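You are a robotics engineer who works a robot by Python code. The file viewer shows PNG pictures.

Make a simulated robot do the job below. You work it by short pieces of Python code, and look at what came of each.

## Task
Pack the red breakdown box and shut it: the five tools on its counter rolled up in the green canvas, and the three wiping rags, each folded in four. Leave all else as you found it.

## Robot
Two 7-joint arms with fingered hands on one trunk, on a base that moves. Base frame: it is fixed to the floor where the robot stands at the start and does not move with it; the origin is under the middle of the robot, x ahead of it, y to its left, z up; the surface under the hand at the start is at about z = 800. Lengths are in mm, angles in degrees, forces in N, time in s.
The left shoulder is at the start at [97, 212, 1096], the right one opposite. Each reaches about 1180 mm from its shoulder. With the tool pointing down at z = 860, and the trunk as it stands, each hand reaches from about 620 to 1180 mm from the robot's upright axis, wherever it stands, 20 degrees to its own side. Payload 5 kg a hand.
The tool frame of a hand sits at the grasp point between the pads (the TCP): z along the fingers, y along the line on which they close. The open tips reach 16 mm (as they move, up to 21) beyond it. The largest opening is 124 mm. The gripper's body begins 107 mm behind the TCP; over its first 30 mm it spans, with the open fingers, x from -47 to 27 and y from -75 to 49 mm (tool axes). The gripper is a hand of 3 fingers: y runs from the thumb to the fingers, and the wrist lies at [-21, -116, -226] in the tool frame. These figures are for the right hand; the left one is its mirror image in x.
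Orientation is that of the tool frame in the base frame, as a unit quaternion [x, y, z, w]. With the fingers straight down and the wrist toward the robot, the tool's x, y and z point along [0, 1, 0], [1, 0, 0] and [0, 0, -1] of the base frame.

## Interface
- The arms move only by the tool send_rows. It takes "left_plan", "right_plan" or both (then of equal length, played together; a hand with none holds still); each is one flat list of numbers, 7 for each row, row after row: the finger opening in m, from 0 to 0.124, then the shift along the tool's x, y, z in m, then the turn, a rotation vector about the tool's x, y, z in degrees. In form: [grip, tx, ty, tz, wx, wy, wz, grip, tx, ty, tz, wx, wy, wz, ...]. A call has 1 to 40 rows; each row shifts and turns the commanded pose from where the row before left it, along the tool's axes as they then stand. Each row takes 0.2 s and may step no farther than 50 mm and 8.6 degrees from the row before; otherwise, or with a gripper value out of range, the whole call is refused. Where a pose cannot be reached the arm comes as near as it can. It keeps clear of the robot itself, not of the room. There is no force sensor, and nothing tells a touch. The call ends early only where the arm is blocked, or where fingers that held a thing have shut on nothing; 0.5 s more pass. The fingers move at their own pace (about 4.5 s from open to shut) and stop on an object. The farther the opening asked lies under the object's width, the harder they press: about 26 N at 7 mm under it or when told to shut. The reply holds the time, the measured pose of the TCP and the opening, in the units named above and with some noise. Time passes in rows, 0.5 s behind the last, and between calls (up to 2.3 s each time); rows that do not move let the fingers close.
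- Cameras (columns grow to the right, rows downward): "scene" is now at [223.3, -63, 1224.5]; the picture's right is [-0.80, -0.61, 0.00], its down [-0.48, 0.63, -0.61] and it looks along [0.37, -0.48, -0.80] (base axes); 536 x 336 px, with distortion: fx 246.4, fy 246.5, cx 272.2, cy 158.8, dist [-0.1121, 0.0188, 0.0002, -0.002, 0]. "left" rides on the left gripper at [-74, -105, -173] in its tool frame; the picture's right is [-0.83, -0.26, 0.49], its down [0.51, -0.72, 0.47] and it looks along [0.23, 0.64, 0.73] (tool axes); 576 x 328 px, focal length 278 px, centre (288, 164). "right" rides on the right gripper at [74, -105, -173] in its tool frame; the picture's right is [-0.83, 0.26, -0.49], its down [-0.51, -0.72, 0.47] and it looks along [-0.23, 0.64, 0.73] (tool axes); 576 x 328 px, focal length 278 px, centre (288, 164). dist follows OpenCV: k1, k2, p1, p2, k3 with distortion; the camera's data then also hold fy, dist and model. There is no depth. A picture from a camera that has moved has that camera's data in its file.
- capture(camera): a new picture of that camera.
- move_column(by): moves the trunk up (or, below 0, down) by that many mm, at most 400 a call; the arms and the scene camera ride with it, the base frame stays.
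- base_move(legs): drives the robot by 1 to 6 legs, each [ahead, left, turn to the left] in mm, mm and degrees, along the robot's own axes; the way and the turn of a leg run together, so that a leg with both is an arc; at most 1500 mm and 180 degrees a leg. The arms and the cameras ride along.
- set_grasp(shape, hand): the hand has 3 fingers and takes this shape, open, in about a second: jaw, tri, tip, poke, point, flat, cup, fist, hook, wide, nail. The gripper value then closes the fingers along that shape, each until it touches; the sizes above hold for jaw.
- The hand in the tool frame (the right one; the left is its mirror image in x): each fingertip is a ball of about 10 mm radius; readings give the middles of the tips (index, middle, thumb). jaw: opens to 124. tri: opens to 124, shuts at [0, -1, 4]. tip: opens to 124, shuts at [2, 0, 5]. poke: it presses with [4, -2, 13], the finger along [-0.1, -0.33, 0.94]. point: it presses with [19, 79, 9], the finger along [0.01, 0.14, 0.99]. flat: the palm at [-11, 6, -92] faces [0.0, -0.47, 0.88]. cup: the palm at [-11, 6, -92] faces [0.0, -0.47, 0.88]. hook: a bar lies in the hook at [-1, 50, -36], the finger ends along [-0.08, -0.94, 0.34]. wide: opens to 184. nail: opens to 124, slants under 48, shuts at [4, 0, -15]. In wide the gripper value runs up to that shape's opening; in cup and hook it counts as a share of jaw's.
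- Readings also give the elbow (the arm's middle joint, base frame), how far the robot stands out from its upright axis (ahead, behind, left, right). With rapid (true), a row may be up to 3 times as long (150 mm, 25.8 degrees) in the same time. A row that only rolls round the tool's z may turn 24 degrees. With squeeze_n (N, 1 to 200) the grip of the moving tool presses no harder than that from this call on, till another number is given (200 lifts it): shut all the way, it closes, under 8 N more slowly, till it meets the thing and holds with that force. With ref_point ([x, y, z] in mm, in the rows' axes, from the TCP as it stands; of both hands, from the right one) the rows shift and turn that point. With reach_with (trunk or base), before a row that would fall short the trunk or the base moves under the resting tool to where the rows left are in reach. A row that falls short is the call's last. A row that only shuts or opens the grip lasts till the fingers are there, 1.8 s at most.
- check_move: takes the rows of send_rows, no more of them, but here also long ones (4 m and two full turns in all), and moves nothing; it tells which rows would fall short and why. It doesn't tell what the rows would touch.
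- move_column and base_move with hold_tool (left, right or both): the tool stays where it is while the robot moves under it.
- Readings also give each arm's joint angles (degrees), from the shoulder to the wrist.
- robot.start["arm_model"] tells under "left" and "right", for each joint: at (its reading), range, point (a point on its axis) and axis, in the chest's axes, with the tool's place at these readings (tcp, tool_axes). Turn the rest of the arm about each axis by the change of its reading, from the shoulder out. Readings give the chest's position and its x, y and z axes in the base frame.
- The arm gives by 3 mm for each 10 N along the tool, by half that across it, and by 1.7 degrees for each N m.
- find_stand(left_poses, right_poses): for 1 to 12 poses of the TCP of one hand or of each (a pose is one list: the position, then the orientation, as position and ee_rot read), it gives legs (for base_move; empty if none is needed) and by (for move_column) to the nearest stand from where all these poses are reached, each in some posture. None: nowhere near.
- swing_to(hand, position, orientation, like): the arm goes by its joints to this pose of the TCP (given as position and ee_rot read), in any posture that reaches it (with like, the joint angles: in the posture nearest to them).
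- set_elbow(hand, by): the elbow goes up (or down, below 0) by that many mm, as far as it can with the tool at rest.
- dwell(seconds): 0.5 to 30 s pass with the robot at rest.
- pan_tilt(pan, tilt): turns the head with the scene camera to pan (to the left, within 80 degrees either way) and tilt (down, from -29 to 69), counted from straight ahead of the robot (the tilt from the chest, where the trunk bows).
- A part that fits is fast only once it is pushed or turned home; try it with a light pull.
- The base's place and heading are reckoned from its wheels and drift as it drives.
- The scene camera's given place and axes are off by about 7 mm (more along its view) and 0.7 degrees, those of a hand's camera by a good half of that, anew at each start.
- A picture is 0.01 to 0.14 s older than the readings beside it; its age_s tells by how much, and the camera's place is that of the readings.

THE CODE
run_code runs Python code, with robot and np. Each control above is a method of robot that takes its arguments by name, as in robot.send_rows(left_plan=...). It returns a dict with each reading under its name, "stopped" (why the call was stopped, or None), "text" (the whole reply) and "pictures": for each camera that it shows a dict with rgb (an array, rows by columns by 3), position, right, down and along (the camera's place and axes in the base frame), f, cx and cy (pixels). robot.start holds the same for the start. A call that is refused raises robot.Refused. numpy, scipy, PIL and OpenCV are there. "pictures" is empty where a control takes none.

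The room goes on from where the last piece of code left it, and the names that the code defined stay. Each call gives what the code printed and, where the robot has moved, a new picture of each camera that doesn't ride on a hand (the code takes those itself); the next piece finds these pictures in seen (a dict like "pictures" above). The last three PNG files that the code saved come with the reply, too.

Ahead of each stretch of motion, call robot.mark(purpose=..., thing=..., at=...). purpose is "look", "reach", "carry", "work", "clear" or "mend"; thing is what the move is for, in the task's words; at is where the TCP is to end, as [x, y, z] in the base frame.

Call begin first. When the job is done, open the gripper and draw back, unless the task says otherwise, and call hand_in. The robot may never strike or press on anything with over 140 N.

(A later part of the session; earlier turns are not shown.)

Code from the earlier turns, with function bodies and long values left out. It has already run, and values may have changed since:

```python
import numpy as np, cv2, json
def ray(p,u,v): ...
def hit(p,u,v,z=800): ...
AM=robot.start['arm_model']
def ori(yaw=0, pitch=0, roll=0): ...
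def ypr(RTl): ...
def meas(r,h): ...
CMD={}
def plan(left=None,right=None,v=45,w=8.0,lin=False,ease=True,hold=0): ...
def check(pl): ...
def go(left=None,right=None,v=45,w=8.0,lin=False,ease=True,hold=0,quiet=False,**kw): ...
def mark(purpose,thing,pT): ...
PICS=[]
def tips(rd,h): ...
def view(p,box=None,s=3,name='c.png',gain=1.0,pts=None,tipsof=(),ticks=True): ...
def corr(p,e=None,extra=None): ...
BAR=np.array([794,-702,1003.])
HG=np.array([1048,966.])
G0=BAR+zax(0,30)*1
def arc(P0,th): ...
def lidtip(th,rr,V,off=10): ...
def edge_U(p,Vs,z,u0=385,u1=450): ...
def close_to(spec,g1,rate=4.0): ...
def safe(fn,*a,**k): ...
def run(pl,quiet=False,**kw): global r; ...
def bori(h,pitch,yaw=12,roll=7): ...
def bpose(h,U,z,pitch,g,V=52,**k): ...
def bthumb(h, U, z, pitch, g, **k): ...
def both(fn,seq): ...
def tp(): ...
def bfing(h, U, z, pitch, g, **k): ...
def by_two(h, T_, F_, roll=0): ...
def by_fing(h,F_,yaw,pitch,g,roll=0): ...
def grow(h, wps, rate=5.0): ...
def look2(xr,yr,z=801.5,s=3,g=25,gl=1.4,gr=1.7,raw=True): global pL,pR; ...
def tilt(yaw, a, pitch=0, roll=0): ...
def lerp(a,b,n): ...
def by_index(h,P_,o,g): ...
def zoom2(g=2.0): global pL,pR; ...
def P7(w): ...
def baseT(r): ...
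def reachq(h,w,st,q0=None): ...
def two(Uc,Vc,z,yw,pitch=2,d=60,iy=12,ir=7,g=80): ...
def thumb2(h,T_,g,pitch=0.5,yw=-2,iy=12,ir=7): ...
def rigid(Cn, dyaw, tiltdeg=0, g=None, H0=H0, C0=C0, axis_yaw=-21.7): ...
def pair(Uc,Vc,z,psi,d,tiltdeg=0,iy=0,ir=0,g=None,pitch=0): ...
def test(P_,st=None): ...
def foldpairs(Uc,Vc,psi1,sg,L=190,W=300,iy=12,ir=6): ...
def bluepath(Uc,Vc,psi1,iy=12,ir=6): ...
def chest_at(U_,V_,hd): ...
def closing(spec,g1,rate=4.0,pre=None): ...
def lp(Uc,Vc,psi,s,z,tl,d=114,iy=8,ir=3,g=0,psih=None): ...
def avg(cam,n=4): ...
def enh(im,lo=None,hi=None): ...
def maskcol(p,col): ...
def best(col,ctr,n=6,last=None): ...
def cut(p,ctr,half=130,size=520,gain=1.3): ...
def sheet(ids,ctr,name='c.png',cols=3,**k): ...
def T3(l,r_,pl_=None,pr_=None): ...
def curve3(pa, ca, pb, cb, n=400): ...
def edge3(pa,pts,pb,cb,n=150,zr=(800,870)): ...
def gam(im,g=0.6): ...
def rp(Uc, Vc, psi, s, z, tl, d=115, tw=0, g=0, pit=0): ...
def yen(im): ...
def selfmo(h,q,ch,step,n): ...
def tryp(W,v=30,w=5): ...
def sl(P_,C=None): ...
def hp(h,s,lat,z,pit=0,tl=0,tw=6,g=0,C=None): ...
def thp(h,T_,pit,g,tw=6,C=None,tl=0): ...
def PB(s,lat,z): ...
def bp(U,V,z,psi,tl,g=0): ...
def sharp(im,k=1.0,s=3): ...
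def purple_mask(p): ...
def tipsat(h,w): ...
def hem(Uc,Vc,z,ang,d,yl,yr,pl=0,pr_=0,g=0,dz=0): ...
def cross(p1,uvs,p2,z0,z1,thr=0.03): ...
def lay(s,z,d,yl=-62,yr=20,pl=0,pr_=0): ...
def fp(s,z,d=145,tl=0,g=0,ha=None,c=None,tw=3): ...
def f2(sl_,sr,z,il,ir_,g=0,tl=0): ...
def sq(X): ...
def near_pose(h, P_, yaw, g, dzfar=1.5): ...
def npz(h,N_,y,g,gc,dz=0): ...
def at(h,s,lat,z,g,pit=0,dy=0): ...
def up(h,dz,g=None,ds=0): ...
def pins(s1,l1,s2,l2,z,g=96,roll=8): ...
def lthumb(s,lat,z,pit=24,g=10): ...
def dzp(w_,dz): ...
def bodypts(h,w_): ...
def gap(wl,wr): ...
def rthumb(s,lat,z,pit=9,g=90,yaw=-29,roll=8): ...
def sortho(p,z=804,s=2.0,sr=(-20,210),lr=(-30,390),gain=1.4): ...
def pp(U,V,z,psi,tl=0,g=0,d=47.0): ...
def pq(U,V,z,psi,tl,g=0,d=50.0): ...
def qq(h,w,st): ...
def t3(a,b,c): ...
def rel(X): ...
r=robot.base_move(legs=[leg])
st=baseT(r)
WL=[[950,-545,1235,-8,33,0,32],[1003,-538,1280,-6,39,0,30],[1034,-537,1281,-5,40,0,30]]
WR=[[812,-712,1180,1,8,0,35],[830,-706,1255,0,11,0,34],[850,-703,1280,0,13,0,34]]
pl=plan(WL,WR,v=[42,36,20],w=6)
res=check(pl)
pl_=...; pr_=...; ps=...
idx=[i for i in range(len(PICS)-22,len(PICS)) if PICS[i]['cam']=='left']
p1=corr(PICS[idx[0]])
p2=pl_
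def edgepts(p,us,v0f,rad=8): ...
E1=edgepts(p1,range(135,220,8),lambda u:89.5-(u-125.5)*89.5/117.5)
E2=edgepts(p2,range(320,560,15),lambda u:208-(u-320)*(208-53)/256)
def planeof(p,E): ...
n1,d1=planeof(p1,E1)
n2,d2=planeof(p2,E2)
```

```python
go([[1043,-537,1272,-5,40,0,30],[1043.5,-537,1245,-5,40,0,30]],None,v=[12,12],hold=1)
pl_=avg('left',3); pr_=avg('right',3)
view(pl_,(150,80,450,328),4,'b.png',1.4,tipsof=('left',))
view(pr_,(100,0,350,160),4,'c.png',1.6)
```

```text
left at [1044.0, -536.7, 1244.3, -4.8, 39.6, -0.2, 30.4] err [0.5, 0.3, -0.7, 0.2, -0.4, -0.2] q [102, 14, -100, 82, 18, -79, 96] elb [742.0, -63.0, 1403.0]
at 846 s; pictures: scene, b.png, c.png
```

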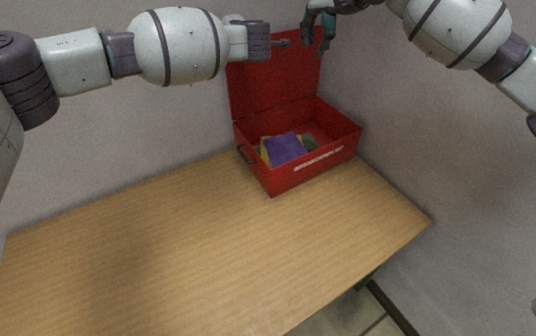

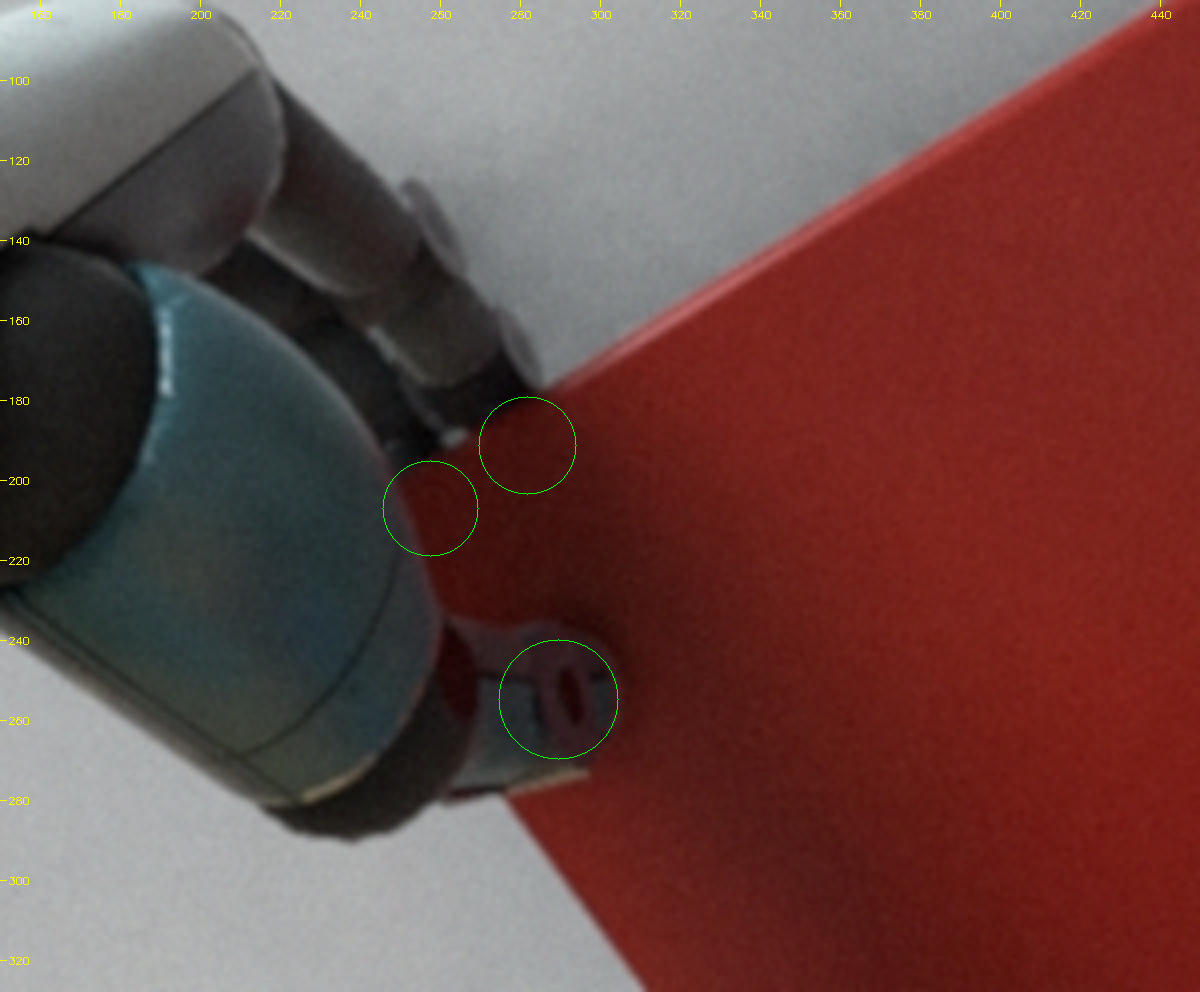

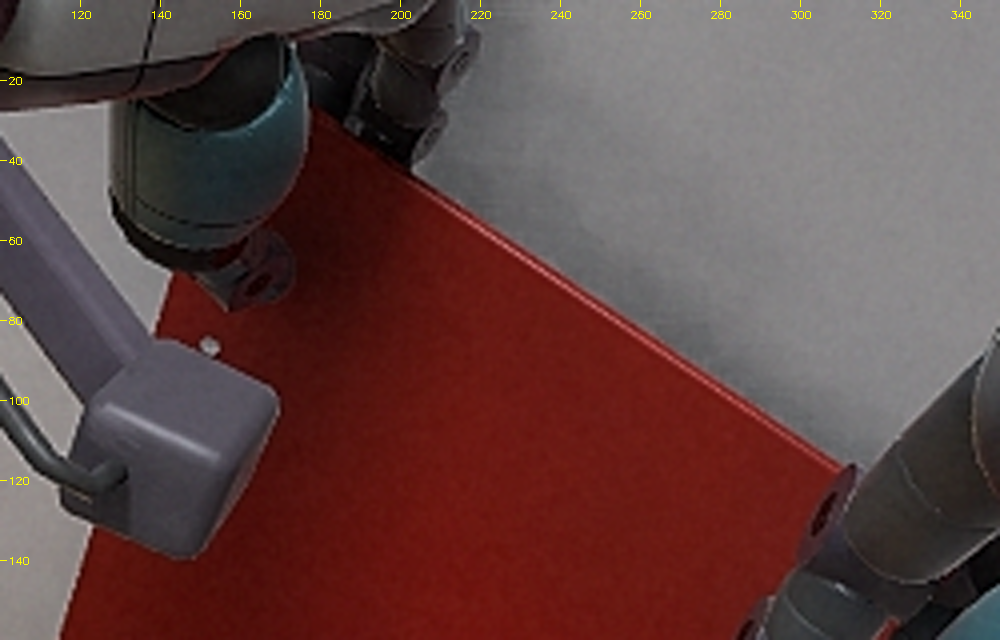

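```python
HGL=np.array([1050.,969.])
def lk(th,rr,off,V=-537):
    a=np.radians(th); return [HGL[0]-rr*np.cos(a)-off*np.sin(a),V,HGL[1]+rr*np.sin(a)-off*np.cos(a)]
WL=[[*lk(86,276,5),-5,40,0,24],[*lk(78,276,4),-6,40,0,20],[*lk(66,276,2),-8,39,0,16],[*lk(52,276,0),-10,38,0,16]]
pl=plan(WL,None,v=[10,15,17,15],w=4)
print([gap(a,CMD['right'])[0] for a in pl['left']])
res=check(pl)
if 'every row' in res['text']:
    mark('work','lid of the red breakdown box',WL[-1])
    run(pl)
    ps=avg('scene',4); pl_=avg('left',3); pr_=avg('right',3)
    view(ps,(190,0,390,200),4,'a.png',1.5,pts=np.array([arc(BAR,52)]))
    view(pl_,None,2,'b.png',1.3,tipsof=('left',),pts=np.array([arc(BAR,52)]))
    view(pr_,None,2,'c.png',1.5,tipsof=('left',),pts=np.array([arc(BAR,52)+[0,d,0] for d in (-30,0,30)]))
```

```text
[74, 78, 77, 75, 75, 77, 82, 89, 96, 105, 114, 124, 127]
check(13 rows): every row is in reach
left fingertips at the last pose, as now bent (base frame): [[640.0, -840.0, 1198.0], [653.0, -818.0, 1198.0], [610.0, -811.0, 1167.0]]
left at [880.0, -537.4, 1186.4, -10.0, 38.0, 0.1, 15.8] err [-0.0, -0.4, -0.1, -0.0, -0.0, 0.1] q [100, 16, -102, 103, 15, -93, 102] elb [744.0, -51.0, 1381.0]
at 849 s; pictures: scene, a.png, b.png, c.png
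```

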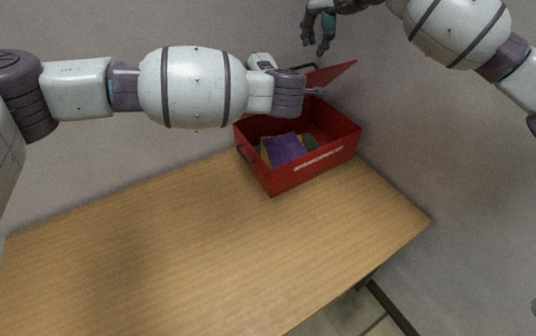

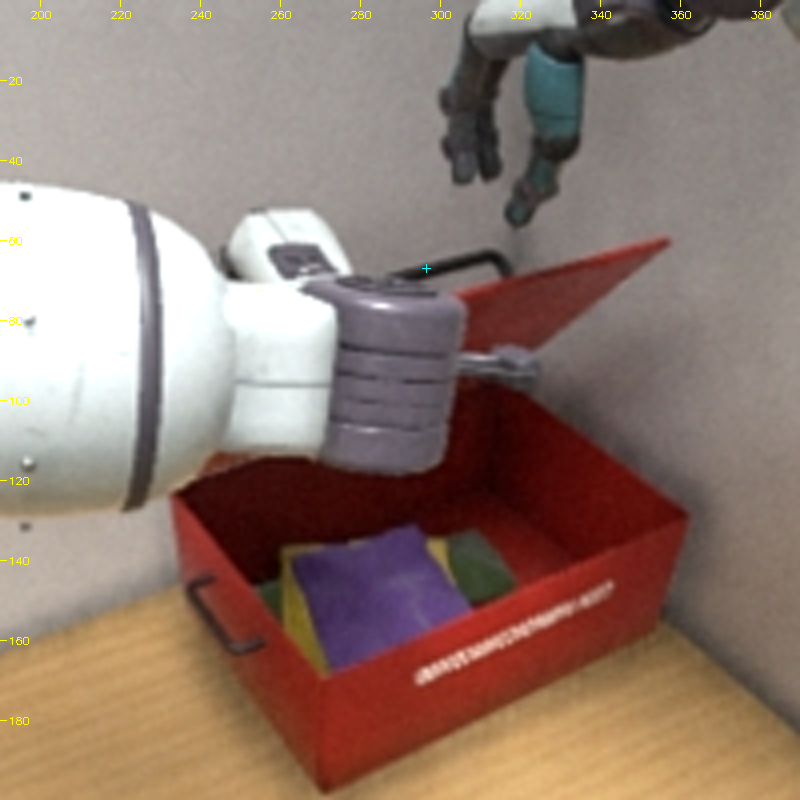

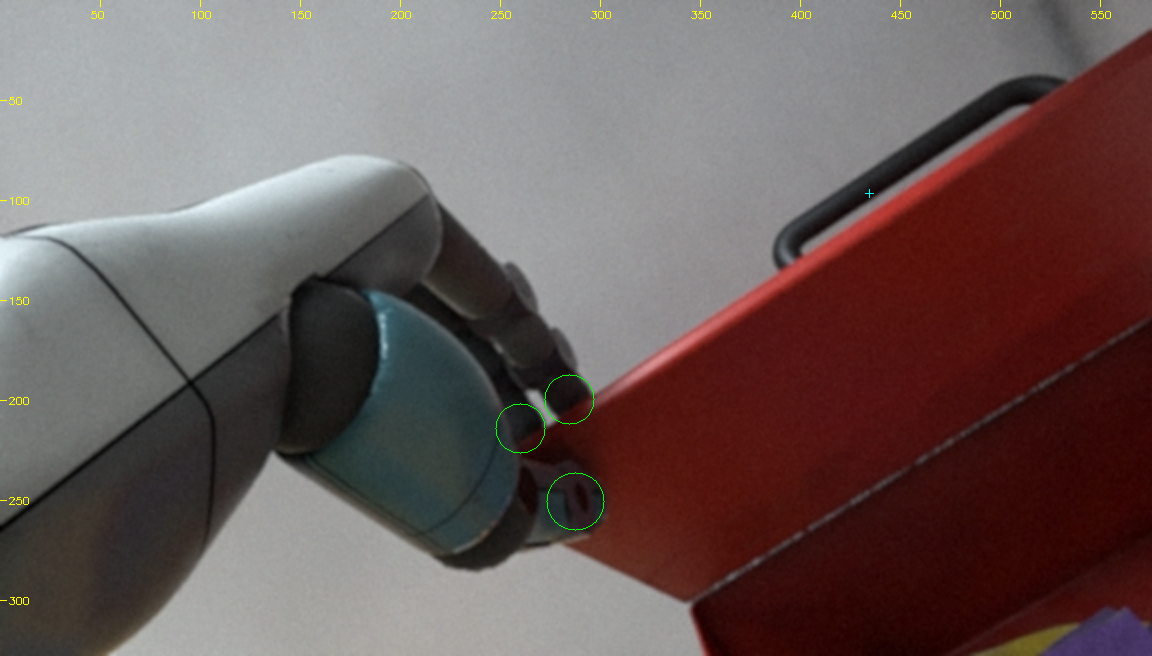

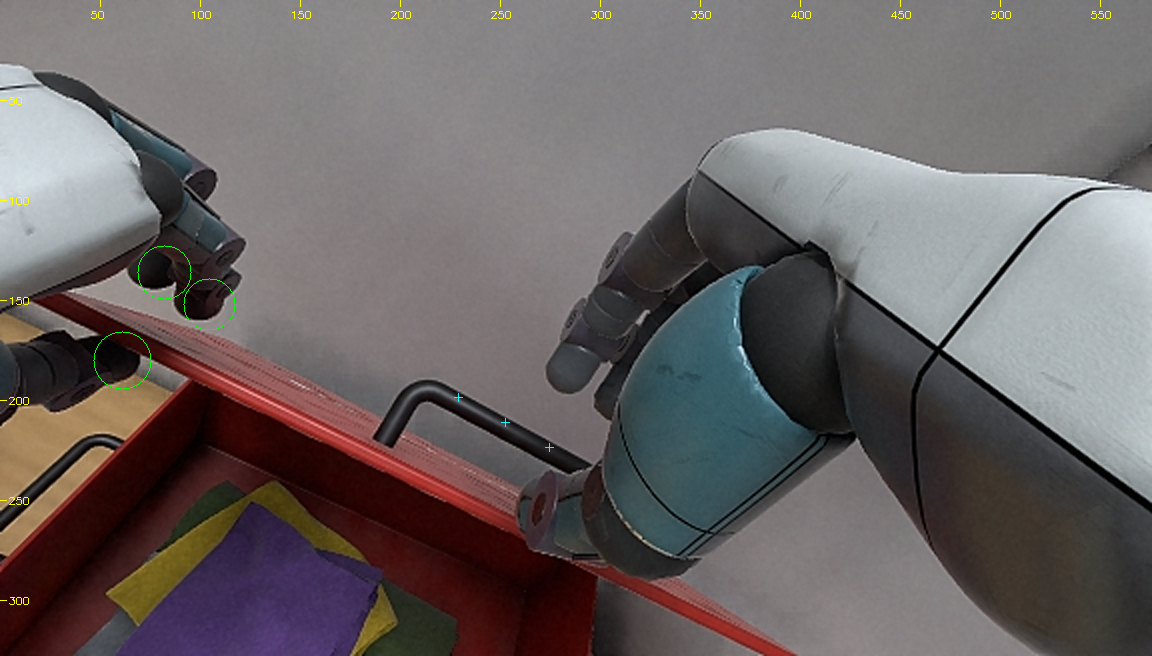

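```python
TH=51.4
g=arc(G0,TH)+np.array([2,-4,1]); print(g)
WR=[[g[0]-8,g[1],g[2]+52,0,0,0,25],[g[0]+1.5,g[1],g[2]+20,0,-4,0,24],[*g,0,-4,0,24]]
pl=plan(None,WR,v=[28,18,10],w=6,hold=1)
print([gap(CMD['left'],a)[0] for a in pl['right']])
res=check(pl)
if 'every row' in res['text']:
    mark('reach','lid of the red breakdown box',g)
    run(pl)
    ps=avg('scene',4); pl_=avg('left',3); pr_=avg('right',3)
    view(ps,(250,10,370,110),8,'a.png',1.5)
    view(pl_,(330,0,576,170),4,'b.png',1.5,tipsof=('right',))
    view(pr_,None,2,'c.png',1.5,tipsof=('right',))
```

```text
[ 920.08596313 -706.         1187.65868926]
[127, 126, 120, 107, 97, 89, 83, 80, 80]
check(9 rows): every row is in reach
right fingertips at the last pose, as now bent (base frame): [[629.0, -992.0, 1182.0], [620.0, -1016.0, 1182.0], [575.0, -981.0, 1186.0]]
right at [920.8, -705.3, 1188.4, 0.2, -3.8, -0.3, 24.8] err [0.7, 0.7, 0.7, 0.2, 0.2, -0.3] q [89, 42, -68, 77, 71, -71, 14] elb [393.0, -793.0, 1325.0]
at 851 s; pictures: scene, a.png, b.png, c.png
```

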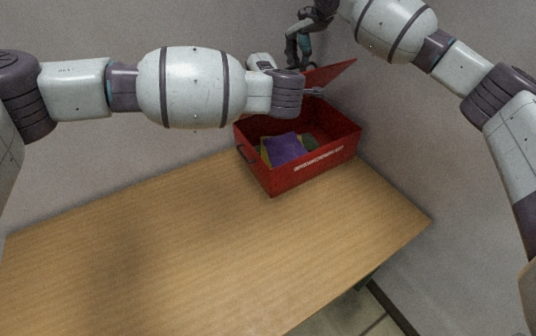

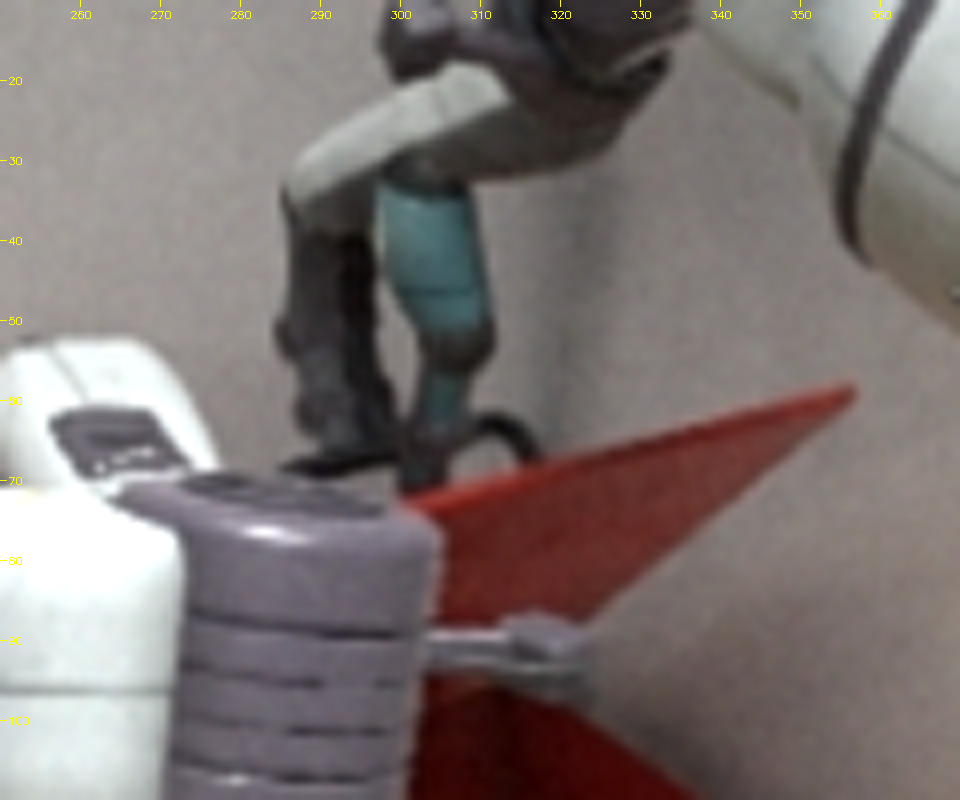

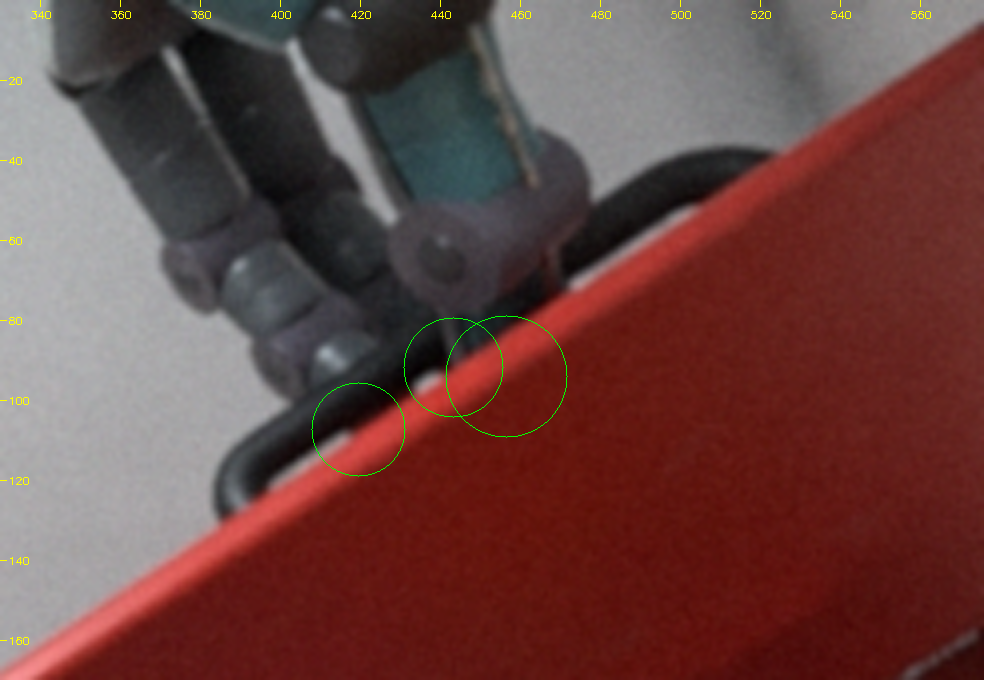

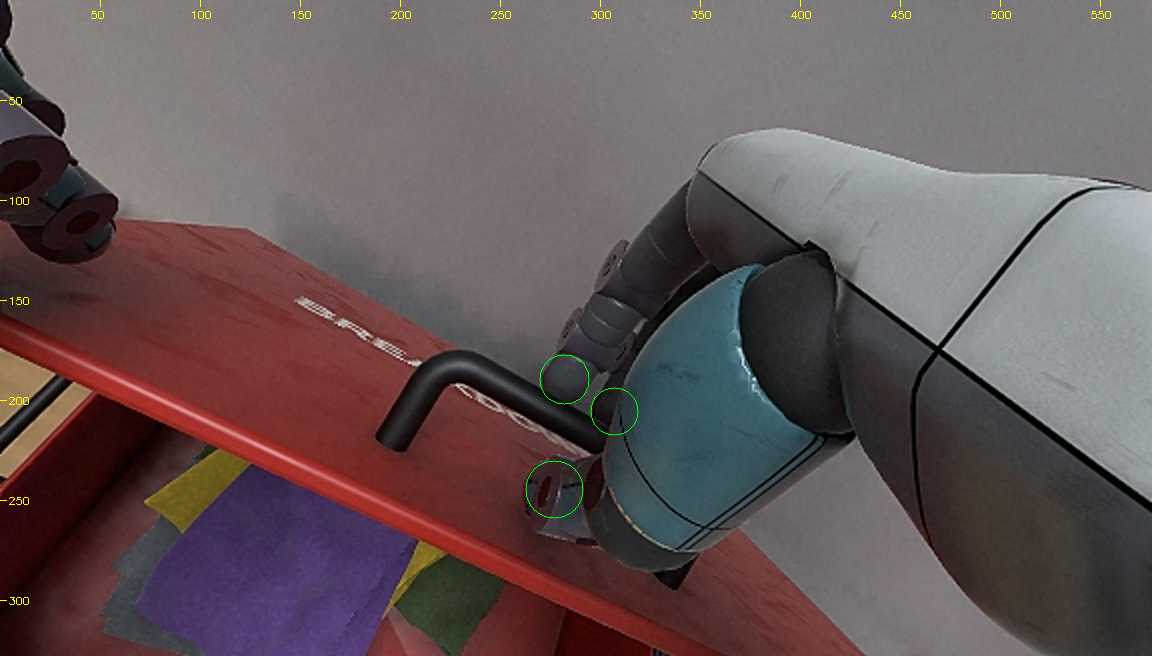

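```python
run({'right':np.repeat(np.r_[CMD['right'][:6],0][None],3,0)})
pr_=avg('right',3)
view(pr_,(150,120,400,328),4,'c.png',1.6,tipsof=('right',))
print(r['right_fingertips'])
```

```text
right at [921.8, -704.7, 1185.8, 0.3, -3.8, -0.2, 6.3] err [1.7, 1.3, -1.9, 0.3, 0.2, -0.2] q [89, 42, -68, 77, 71, -71, 14] elb [393.0, -793.0, 1324.0]
[[7.0, 10.5, 3.6], [-16.1, 10.2, 3.9], [1.7, -11.0, 1.6]]
at 853 s; pictures: scene, c.png
```

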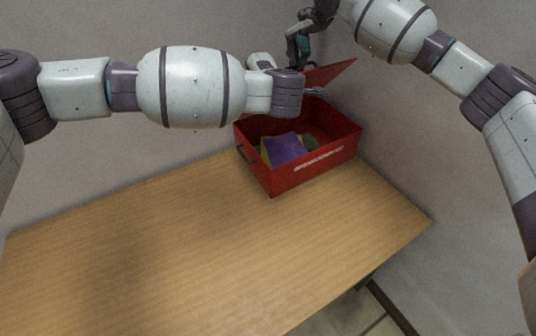

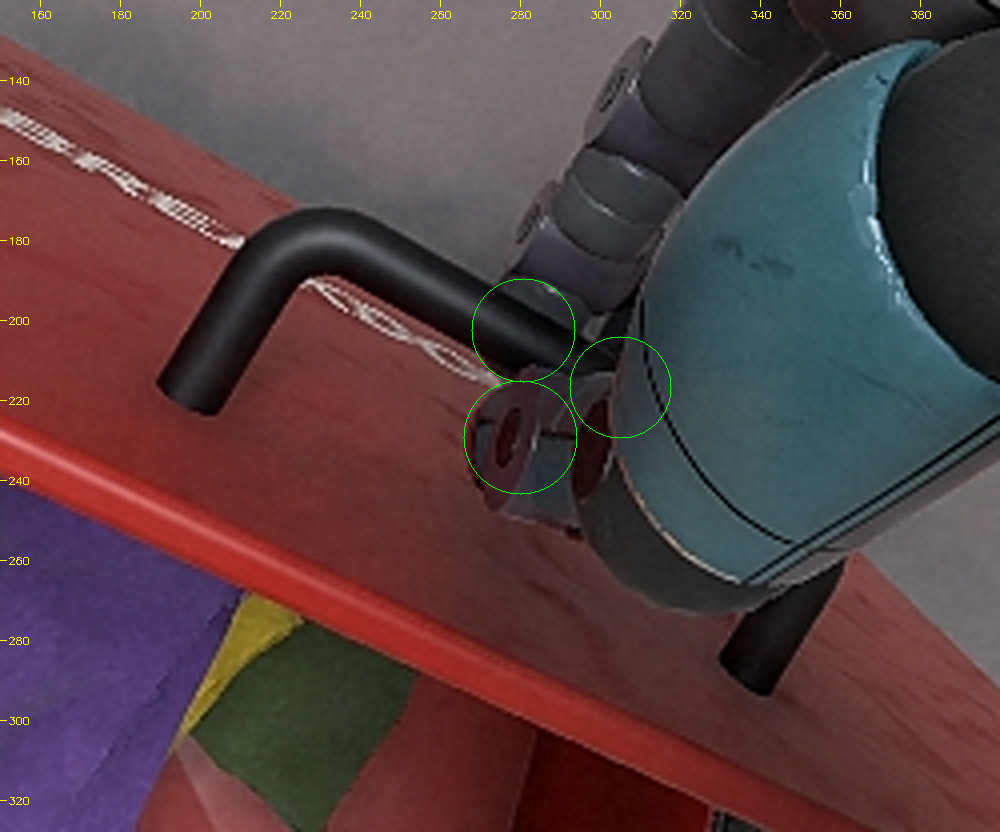

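```python
m=meas(r,'right'); Rm=ori(*m[3:6])
bs=[]
for uv in ((250,187),(265,195.5),(280,204)):
    d=Rm.T@ray(pr_,*uv); o=Rm.T@(pr_['position']-m[:3]); k=-o[1]/d[1]; bs.append(o+k*d)
print(np.round(bs,1))
b=np.array([0,0,np.mean(bs,0)[2]]); B0=m[:3]+Rm@b; print('bar now',B0.round(1),'radius',np.hypot(*(B0[[0,2]]-HG)),'ref',np.hypot(*(BAR[[0,2]]-HG)))
a_now=np.degrees(np.arctan2(B0[2]-HG[1],HG[0]-B0[0])); a0=np.degrees(np.arctan2(BAR[2]-HG[1],HG[0]-BAR[0])); print(a_now-a0)
```

```text
[[ 36.8   0.  -10.2]
 [ 24.7  -0.  -10.2]
 [ 12.2   0.  -10.2]]
bar now [ 922.4 -704.7 1196. ] radius 262.0253567265671 ref 256.6807355451515
53.07398954772951
at 853 s; pictures: none, as the robot has not moved
```

```python
def rk(th,rad,pit,g=0,V=-705):
    a=np.radians(th+a0); Bp=np.array([HG[0]-rad*np.cos(a),V,HG[1]+rad*np.sin(a)])
    return [*(Bp-ori(0,pit,0)@b),0,pit,0,g]
for th,rad,pit in ((53,262,-4),(42,261.5,0),(28,260.5,5),(12,259.5,11),(0,259,16)):
    w=rk(th,rad,pit); print(np.round(w,1),qq('right',w,st))
R0=list(CMD['right'])
WL=[[848,-528,1224,-11,38,0,24],[790,-440,1245,-16,32,0,40],[730,-300,1230,-20,24,0,60]]
WR=[R0,rk(45,261.7,-1),rk(28,260.5,5)]
pl=plan(WL,WR,v=[20,36,36],w=4)
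print([gap(a,c)[0] for a,c in zip(pl['left'],pl['right'])])
print([round(float(np.hypot(*((w[:3]+ori(*w[3:6])@b)[[0,2]]-HG))),1) for w in pl['right']])
print([round(float(np.linalg.norm(d))) for d in np.diff(pl['right'][:,:3],axis=0)])
res=check(pl)
```

```text
[ 921.4 -705.  1185.6    0.    -4.     0.     0. ] ([89, 42, -68, 77, 72, -71, 14], 0, 0, [394.0, -793.0, 1324.0])
[ 880.9 -705.  1157.     0.     0.     0.     0. ] ([84, 49, -68, 88, 69, -66, 18], 0, 0, [339.0, -820.0, 1304.0])
[ 838.9 -705.  1110.     0.     5.     0.     0. ] ([77, 56, -67, 97, 64, -57, 23], 0, 0, [278.0, -841.0, 1282.0])
[ 806.5 -705.  1046.     0.    11.     0.     0. ] ([69, 61, -68, 103, 54, -45, 30], 0, 0, [224.0, -849.0, 1260.0])
[ 794.5 -705.   993.5    0.    16.     0.     0. ] ([62, 63, -68, 104, 44, -36, 36], 0, 0, [199.0, -848.0, 1238.0])
[74, 70, 72, 93, 114, 140, 169, 199, 229, 260, 278]
[264.4, 264.4, 264.4, 263.7, 262.7, 261.8, 260.9, 259.8, 259.3, 259.7, 260.5]
[0, 0, 7, 13, 14, 15, 17, 18, 19, 11]
check(11 rows): every row is in reach
left fingertips at the last pose, as now bent (base frame): [[579.0, -563.0, 1232.0], [595.0, -545.0, 1232.0], [560.0, -535.0, 1220.0]]
right fingertips at the last pose, as now bent (base frame): [[538.0, -958.0, 1108.0], [531.0, -980.0, 1108.0], [516.0, -956.0, 1108.0]]
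at 853 s; pictures: scene
```

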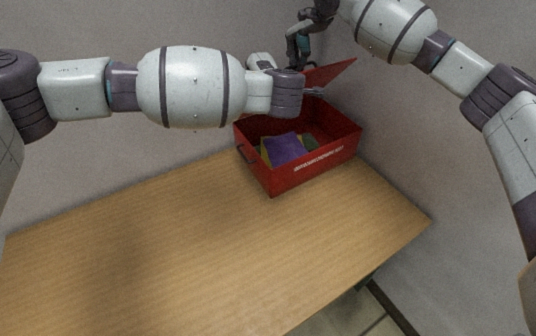

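```python
WL=[[848,-528,1224,-11,38,0,24],[800,-460,1243,-15,33,0,36],[762,-380,1242,-18,28,0,48],[730,-300,1230,-20,24,0,60]]
WR=[R0,rk(46,262.3,-1.5),rk(37,261.3,2),rk(28,260.5,5)]
pl=plan(WL,WR,v=[20,34,34,34],w=4)
print([round(float(np.hypot(*((w[:3]+ori(*w[3:6])@b)[[0,2]]-HG))),1) for w in pl['right']])
mark('work','lid of the red breakdown box',rk(0,259,16))
run(pl)
pr_=avg('right',3)
view(pr_,None,2,'c.png',1.5,tipsof=('right',))
m=meas(r,'right'); B1=m[:3]+ori(*m[3:6])@b; print(B1.round(1),np.hypot(*(B1[[0,2]]-HG)))
```

```text
[264.4, 264.4, 264.4, 263.9, 262.9, 262.3, 261.8, 261.5, 261.2, 260.9, 260.6, 260.5]
left at [731.1, -299.6, 1229.9, -20.0, 24.0, 0.1, 57.8] err [1.1, 0.4, -0.1, -0.0, -0.0, 0.1] q [105, 47, -95, 143, 32, -93, 96] elb [704.0, 203.0, 1416.0]
right at [842.1, -705.0, 1106.9, -0.2, 4.8, -0.2, 0.0] err [3.2, 0.0, -3.1, -0.2, -0.2, -0.2] q [78, 56, -69, 97, 63, -57, 24] elb [280.0, -840.0, 1285.0]
[ 841.2 -704.9 1117.1] 256.0596056119159
at 857 s; pictures: scene, c.png
```

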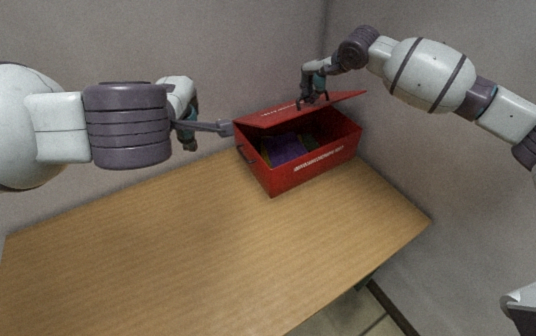

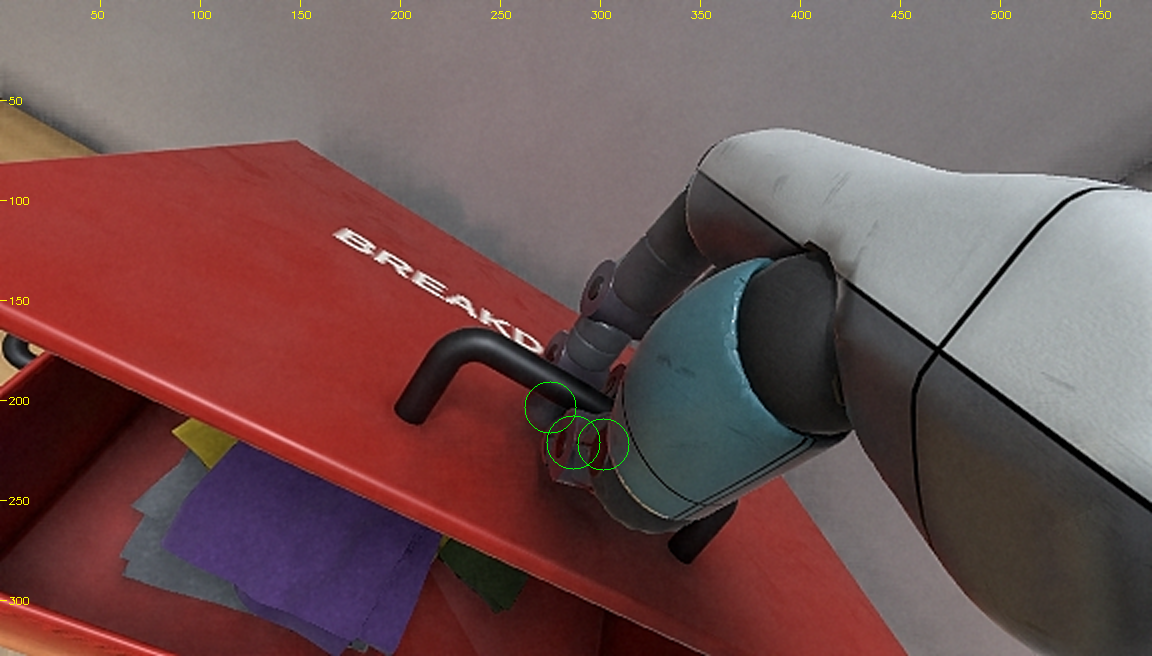

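```python
Rm=ori(*m[3:6]); bs=[]
for uv in ((255,177.5),(275,188),(295,199)):
    d=Rm.T@ray(pr_,*uv); o=Rm.T@(pr_['position']-m[:3]); k=-o[1]/d[1]; bs.append(o+k*d)
print(np.round(bs,1), r['right_fingertips'])
# lid angle from the front edge, and the posts' feet
for uv in ((50,179),(200,252),(300,302)):
    d=ray(pr_,*uv); o=pr_['position']
    ks=np.linspace(100,500,4001); P_=o+ks[:,None]*d; rr=np.hypot(P_[:,0]-HG[0],P_[:,2]-HG[1]); i=np.argmax(rr<298)
    print(P_[i].round(1),np.degrees(np.arctan2(P_[i,2]-HG[1],HG[0]-P_[i,0])).round(1))
view(pr_,(180,130,380,300),5,'c.png',1.8,pts=np.array([arc(BAR,t)+[0,d,0] for t in (27,29,31) for d in (15,30)]))
```

```text
[[ 38.9   0.  -22.8]
 [ 24.    0.  -23.8]
 [  8.4   0.  -24.4]] [[10.8, 7.9, 5.1], [-14.6, 4.4, 4.2], [-0.6, -3.3, 0.6]]
[ 789.1 -576.9 1113.4] 29.6
[ 788.6 -657.1 1112.6] 29.5
[ 787.7 -725.7 1111.1] 29.1
at 857 s; pictures: c.png
```

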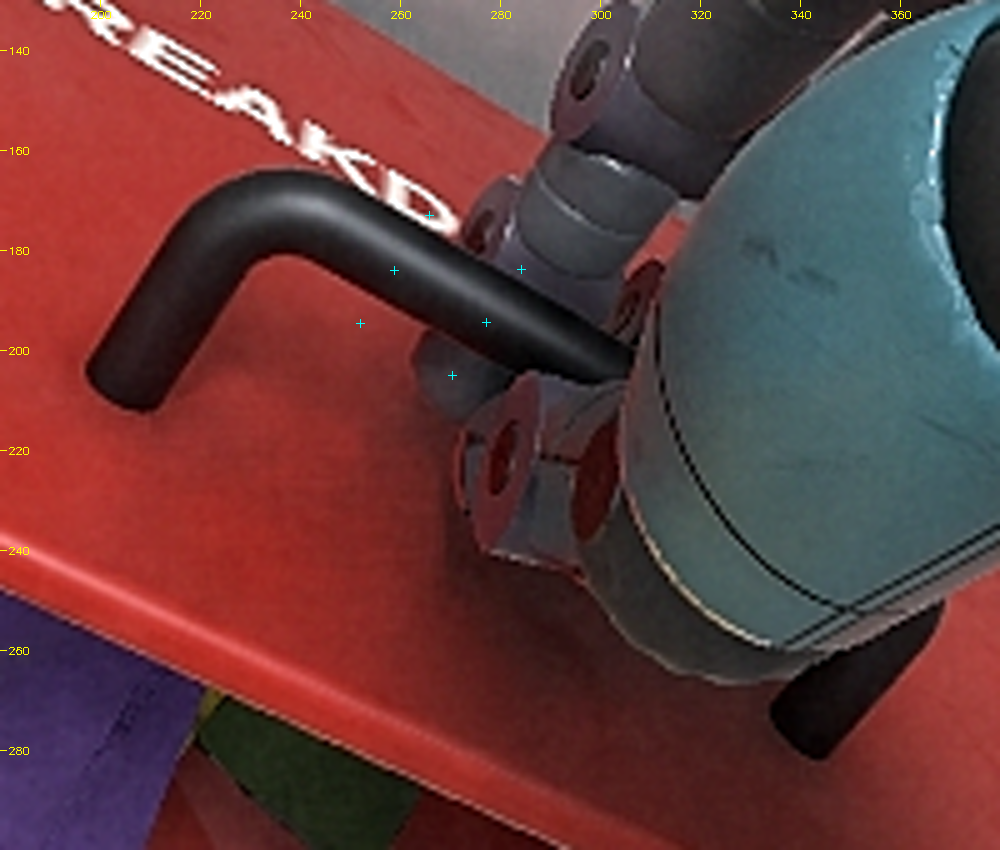

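```python
b=np.array([0,4.5,-16.]); RB=256.7
WR=[rk(24,RB,7),rk(16,RB,10),rk(8,RB,13),rk(3,RB,15),rk(-0.3,RB,16)]
print(np.round(WR,1))
pl=plan(None,WR,v=[16,20,18,10,5],w=4,hold=1)
res=check(pl)
if 'every row' in res['text']:
    run(pl)
    ps=avg('scene',4); pr_=avg('right',3); pl_=avg('left',3)
    view(ps,(210,60,390,210),5,'a.png',1.5)
    view(pl_,None,2,'b.png',1.4)
    view(pr_,None,2,'c.png',1.5)
```

```text
[[ 828.5 -705.  1086.7    0.     7.     0.     0. ]
 [ 812.4 -705.  1055.     0.    10.     0.     0. ]
 [ 800.8 -705.  1021.4    0.    13.     0.     0. ]
 [ 796.1 -705.   999.6    0.    15.     0.     0. ]
 [ 793.9 -705.   985.1    0.    16.     0.     0. ]]
check(13 rows): every row is in reach
right fingertips at the last pose, as now bent (base frame): [[496.0, -938.0, 983.0], [483.0, -961.0, 983.0], [480.0, -944.0, 984.0]]
right at [797.4, -705.2, 986.1, -0.2, 16.0, 0.1, 0.0] err [3.6, -0.2, 1.0, -0.2, 0.0, 0.1] q [62, 62, -68, 104, 43, -35, 37] elb [201.0, -847.0, 1236.0]
at 860 s; pictures: scene, a.png, b.png, c.png
```

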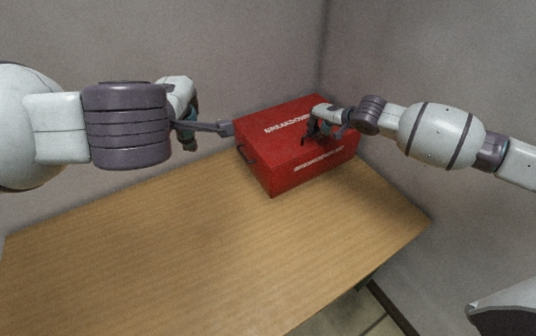

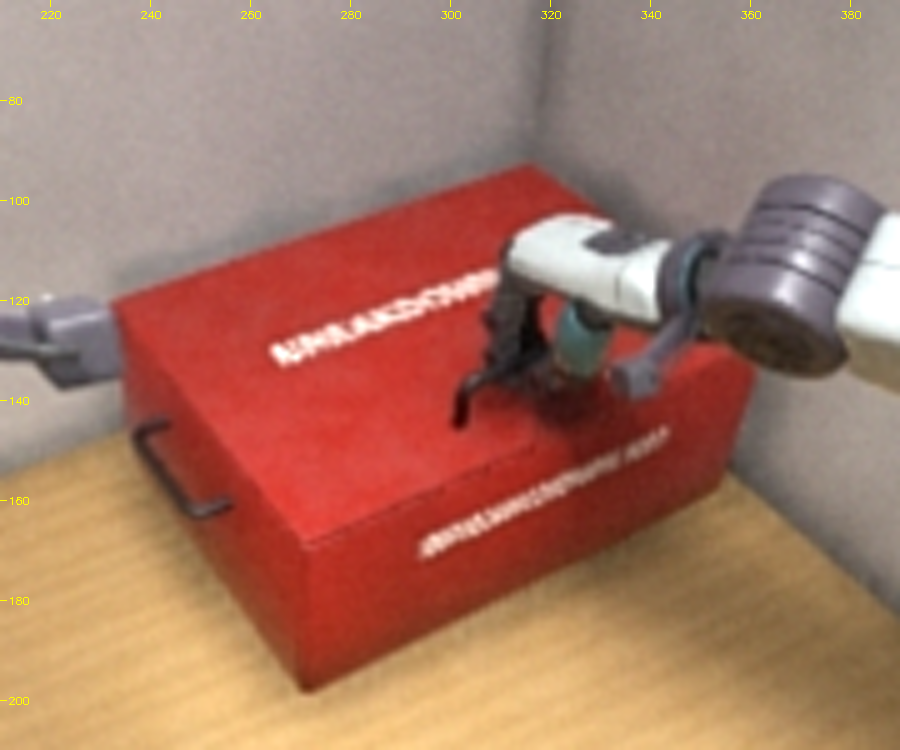

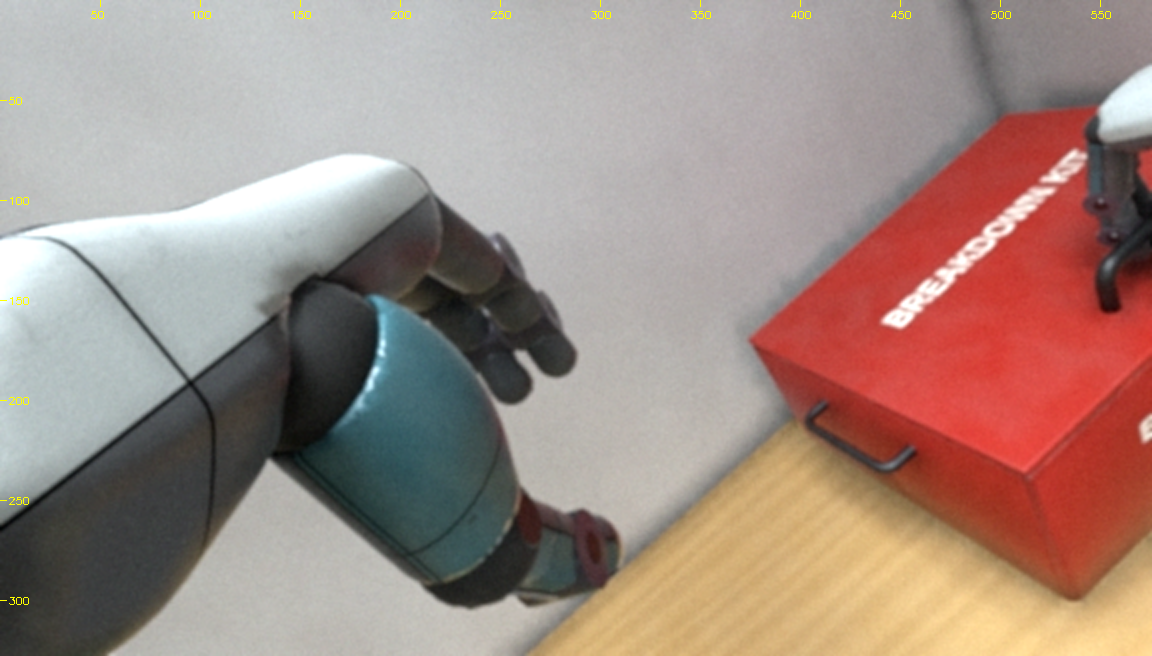

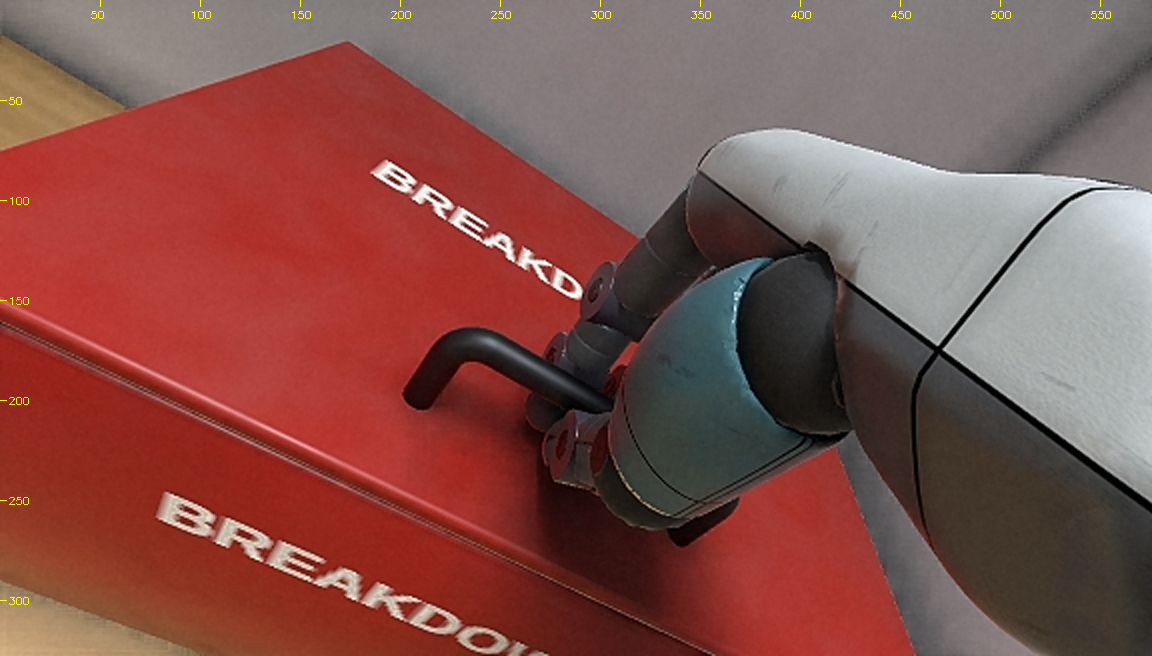

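```python
def steps(start,ws,ns):
    out=[]; prev=np.array(start,float)
    for w,n in zip(ws,ns):
        w=np.array(w,float)
        for k in range(1,n+1): out.append(prev+(w-prev)*k/n)
        prev=w
    return np.array(out)
Dr=steps(CMD['right'],[[797,-705,987.5,0,13,0,15],[797,-705,993,0,11,0,30],[796,-705,1002,0,11,0,36]],[4,3,1])
CM0=CMD['right'].copy(); CMD['right']=Dr[-1].copy()
tail=plan(None,[[792,-704,1045,0,11,0,42],[740,-660,1115,-3,13,0,70],[690,-600,1150,-6,15,0,100]],v=[22,36,36],w=5)['right']
CMD['right']=CM0
Dr=np.vstack([Dr,tail,tail[-1:],tail[-1:]])
Dl=np.repeat(CMD['left'][None],len(Dr),0); Dl[:,6]=np.linspace(60,100,len(Dr))
pl={'left':Dl,'right':Dr}
print([gap(a,c)[0] for a,c in zip(Dl,Dr)],qq('right',Dr[-1],st))
res=check(pl)
if 'every row' in res['text']:
    mark('clear','lid of the red breakdown box',Dr[-1])
    run(pl)
    ps=avg('scene',4); pr_=avg('right',3); pl_=avg('left',3)
    view(ps,None,2,'a.png',1.3)
    view(pl_,None,2,'b.png',1.4)
    view(pr_,None,2,'c.png',1.5)
```

```text
[318, 316, 315, 313, 312, 310, 309, 306, 304, 300, 296, 287, 264, 236, 207, 178, 162, 162, 162] ([68, 69, -61, 132, 42, -63, 55], 0, 0, [164.0, -864.0, 1288.0])
check(19 rows): every row is in reach
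left fingertips at the last pose, as now bent (base frame): [[595.0, -577.0, 1242.0], [610.0, -558.0, 1241.0], [545.0, -521.0, 1210.0]]
right fingertips at the last pose, as now bent (base frame): [[437.0, -803.0, 1147.0], [422.0, -824.0, 1148.0], [421.0, -808.0, 1148.0]]
left at [731.2, -299.3, 1230.7, -19.9, 24.0, 0.1, 101.0] err [1.2, 0.7, 0.7, 0.1, 0.0, 0.1] q [105, 47, -95, 143, 33, -93, 96] elb [705.0, 203.0, 1416.0]
right at [690.0, -598.9, 1150.6, -5.9, 15.2, -0.1, 100.7] err [-0.0, 1.1, 0.6, 0.1, 0.2, -0.1] q [70, 70, -64, 132, 42, -62, 56] elb [163.0, -865.0, 1296.0]
at 865 s; pictures: scene, a.png, b.png, c.png
```

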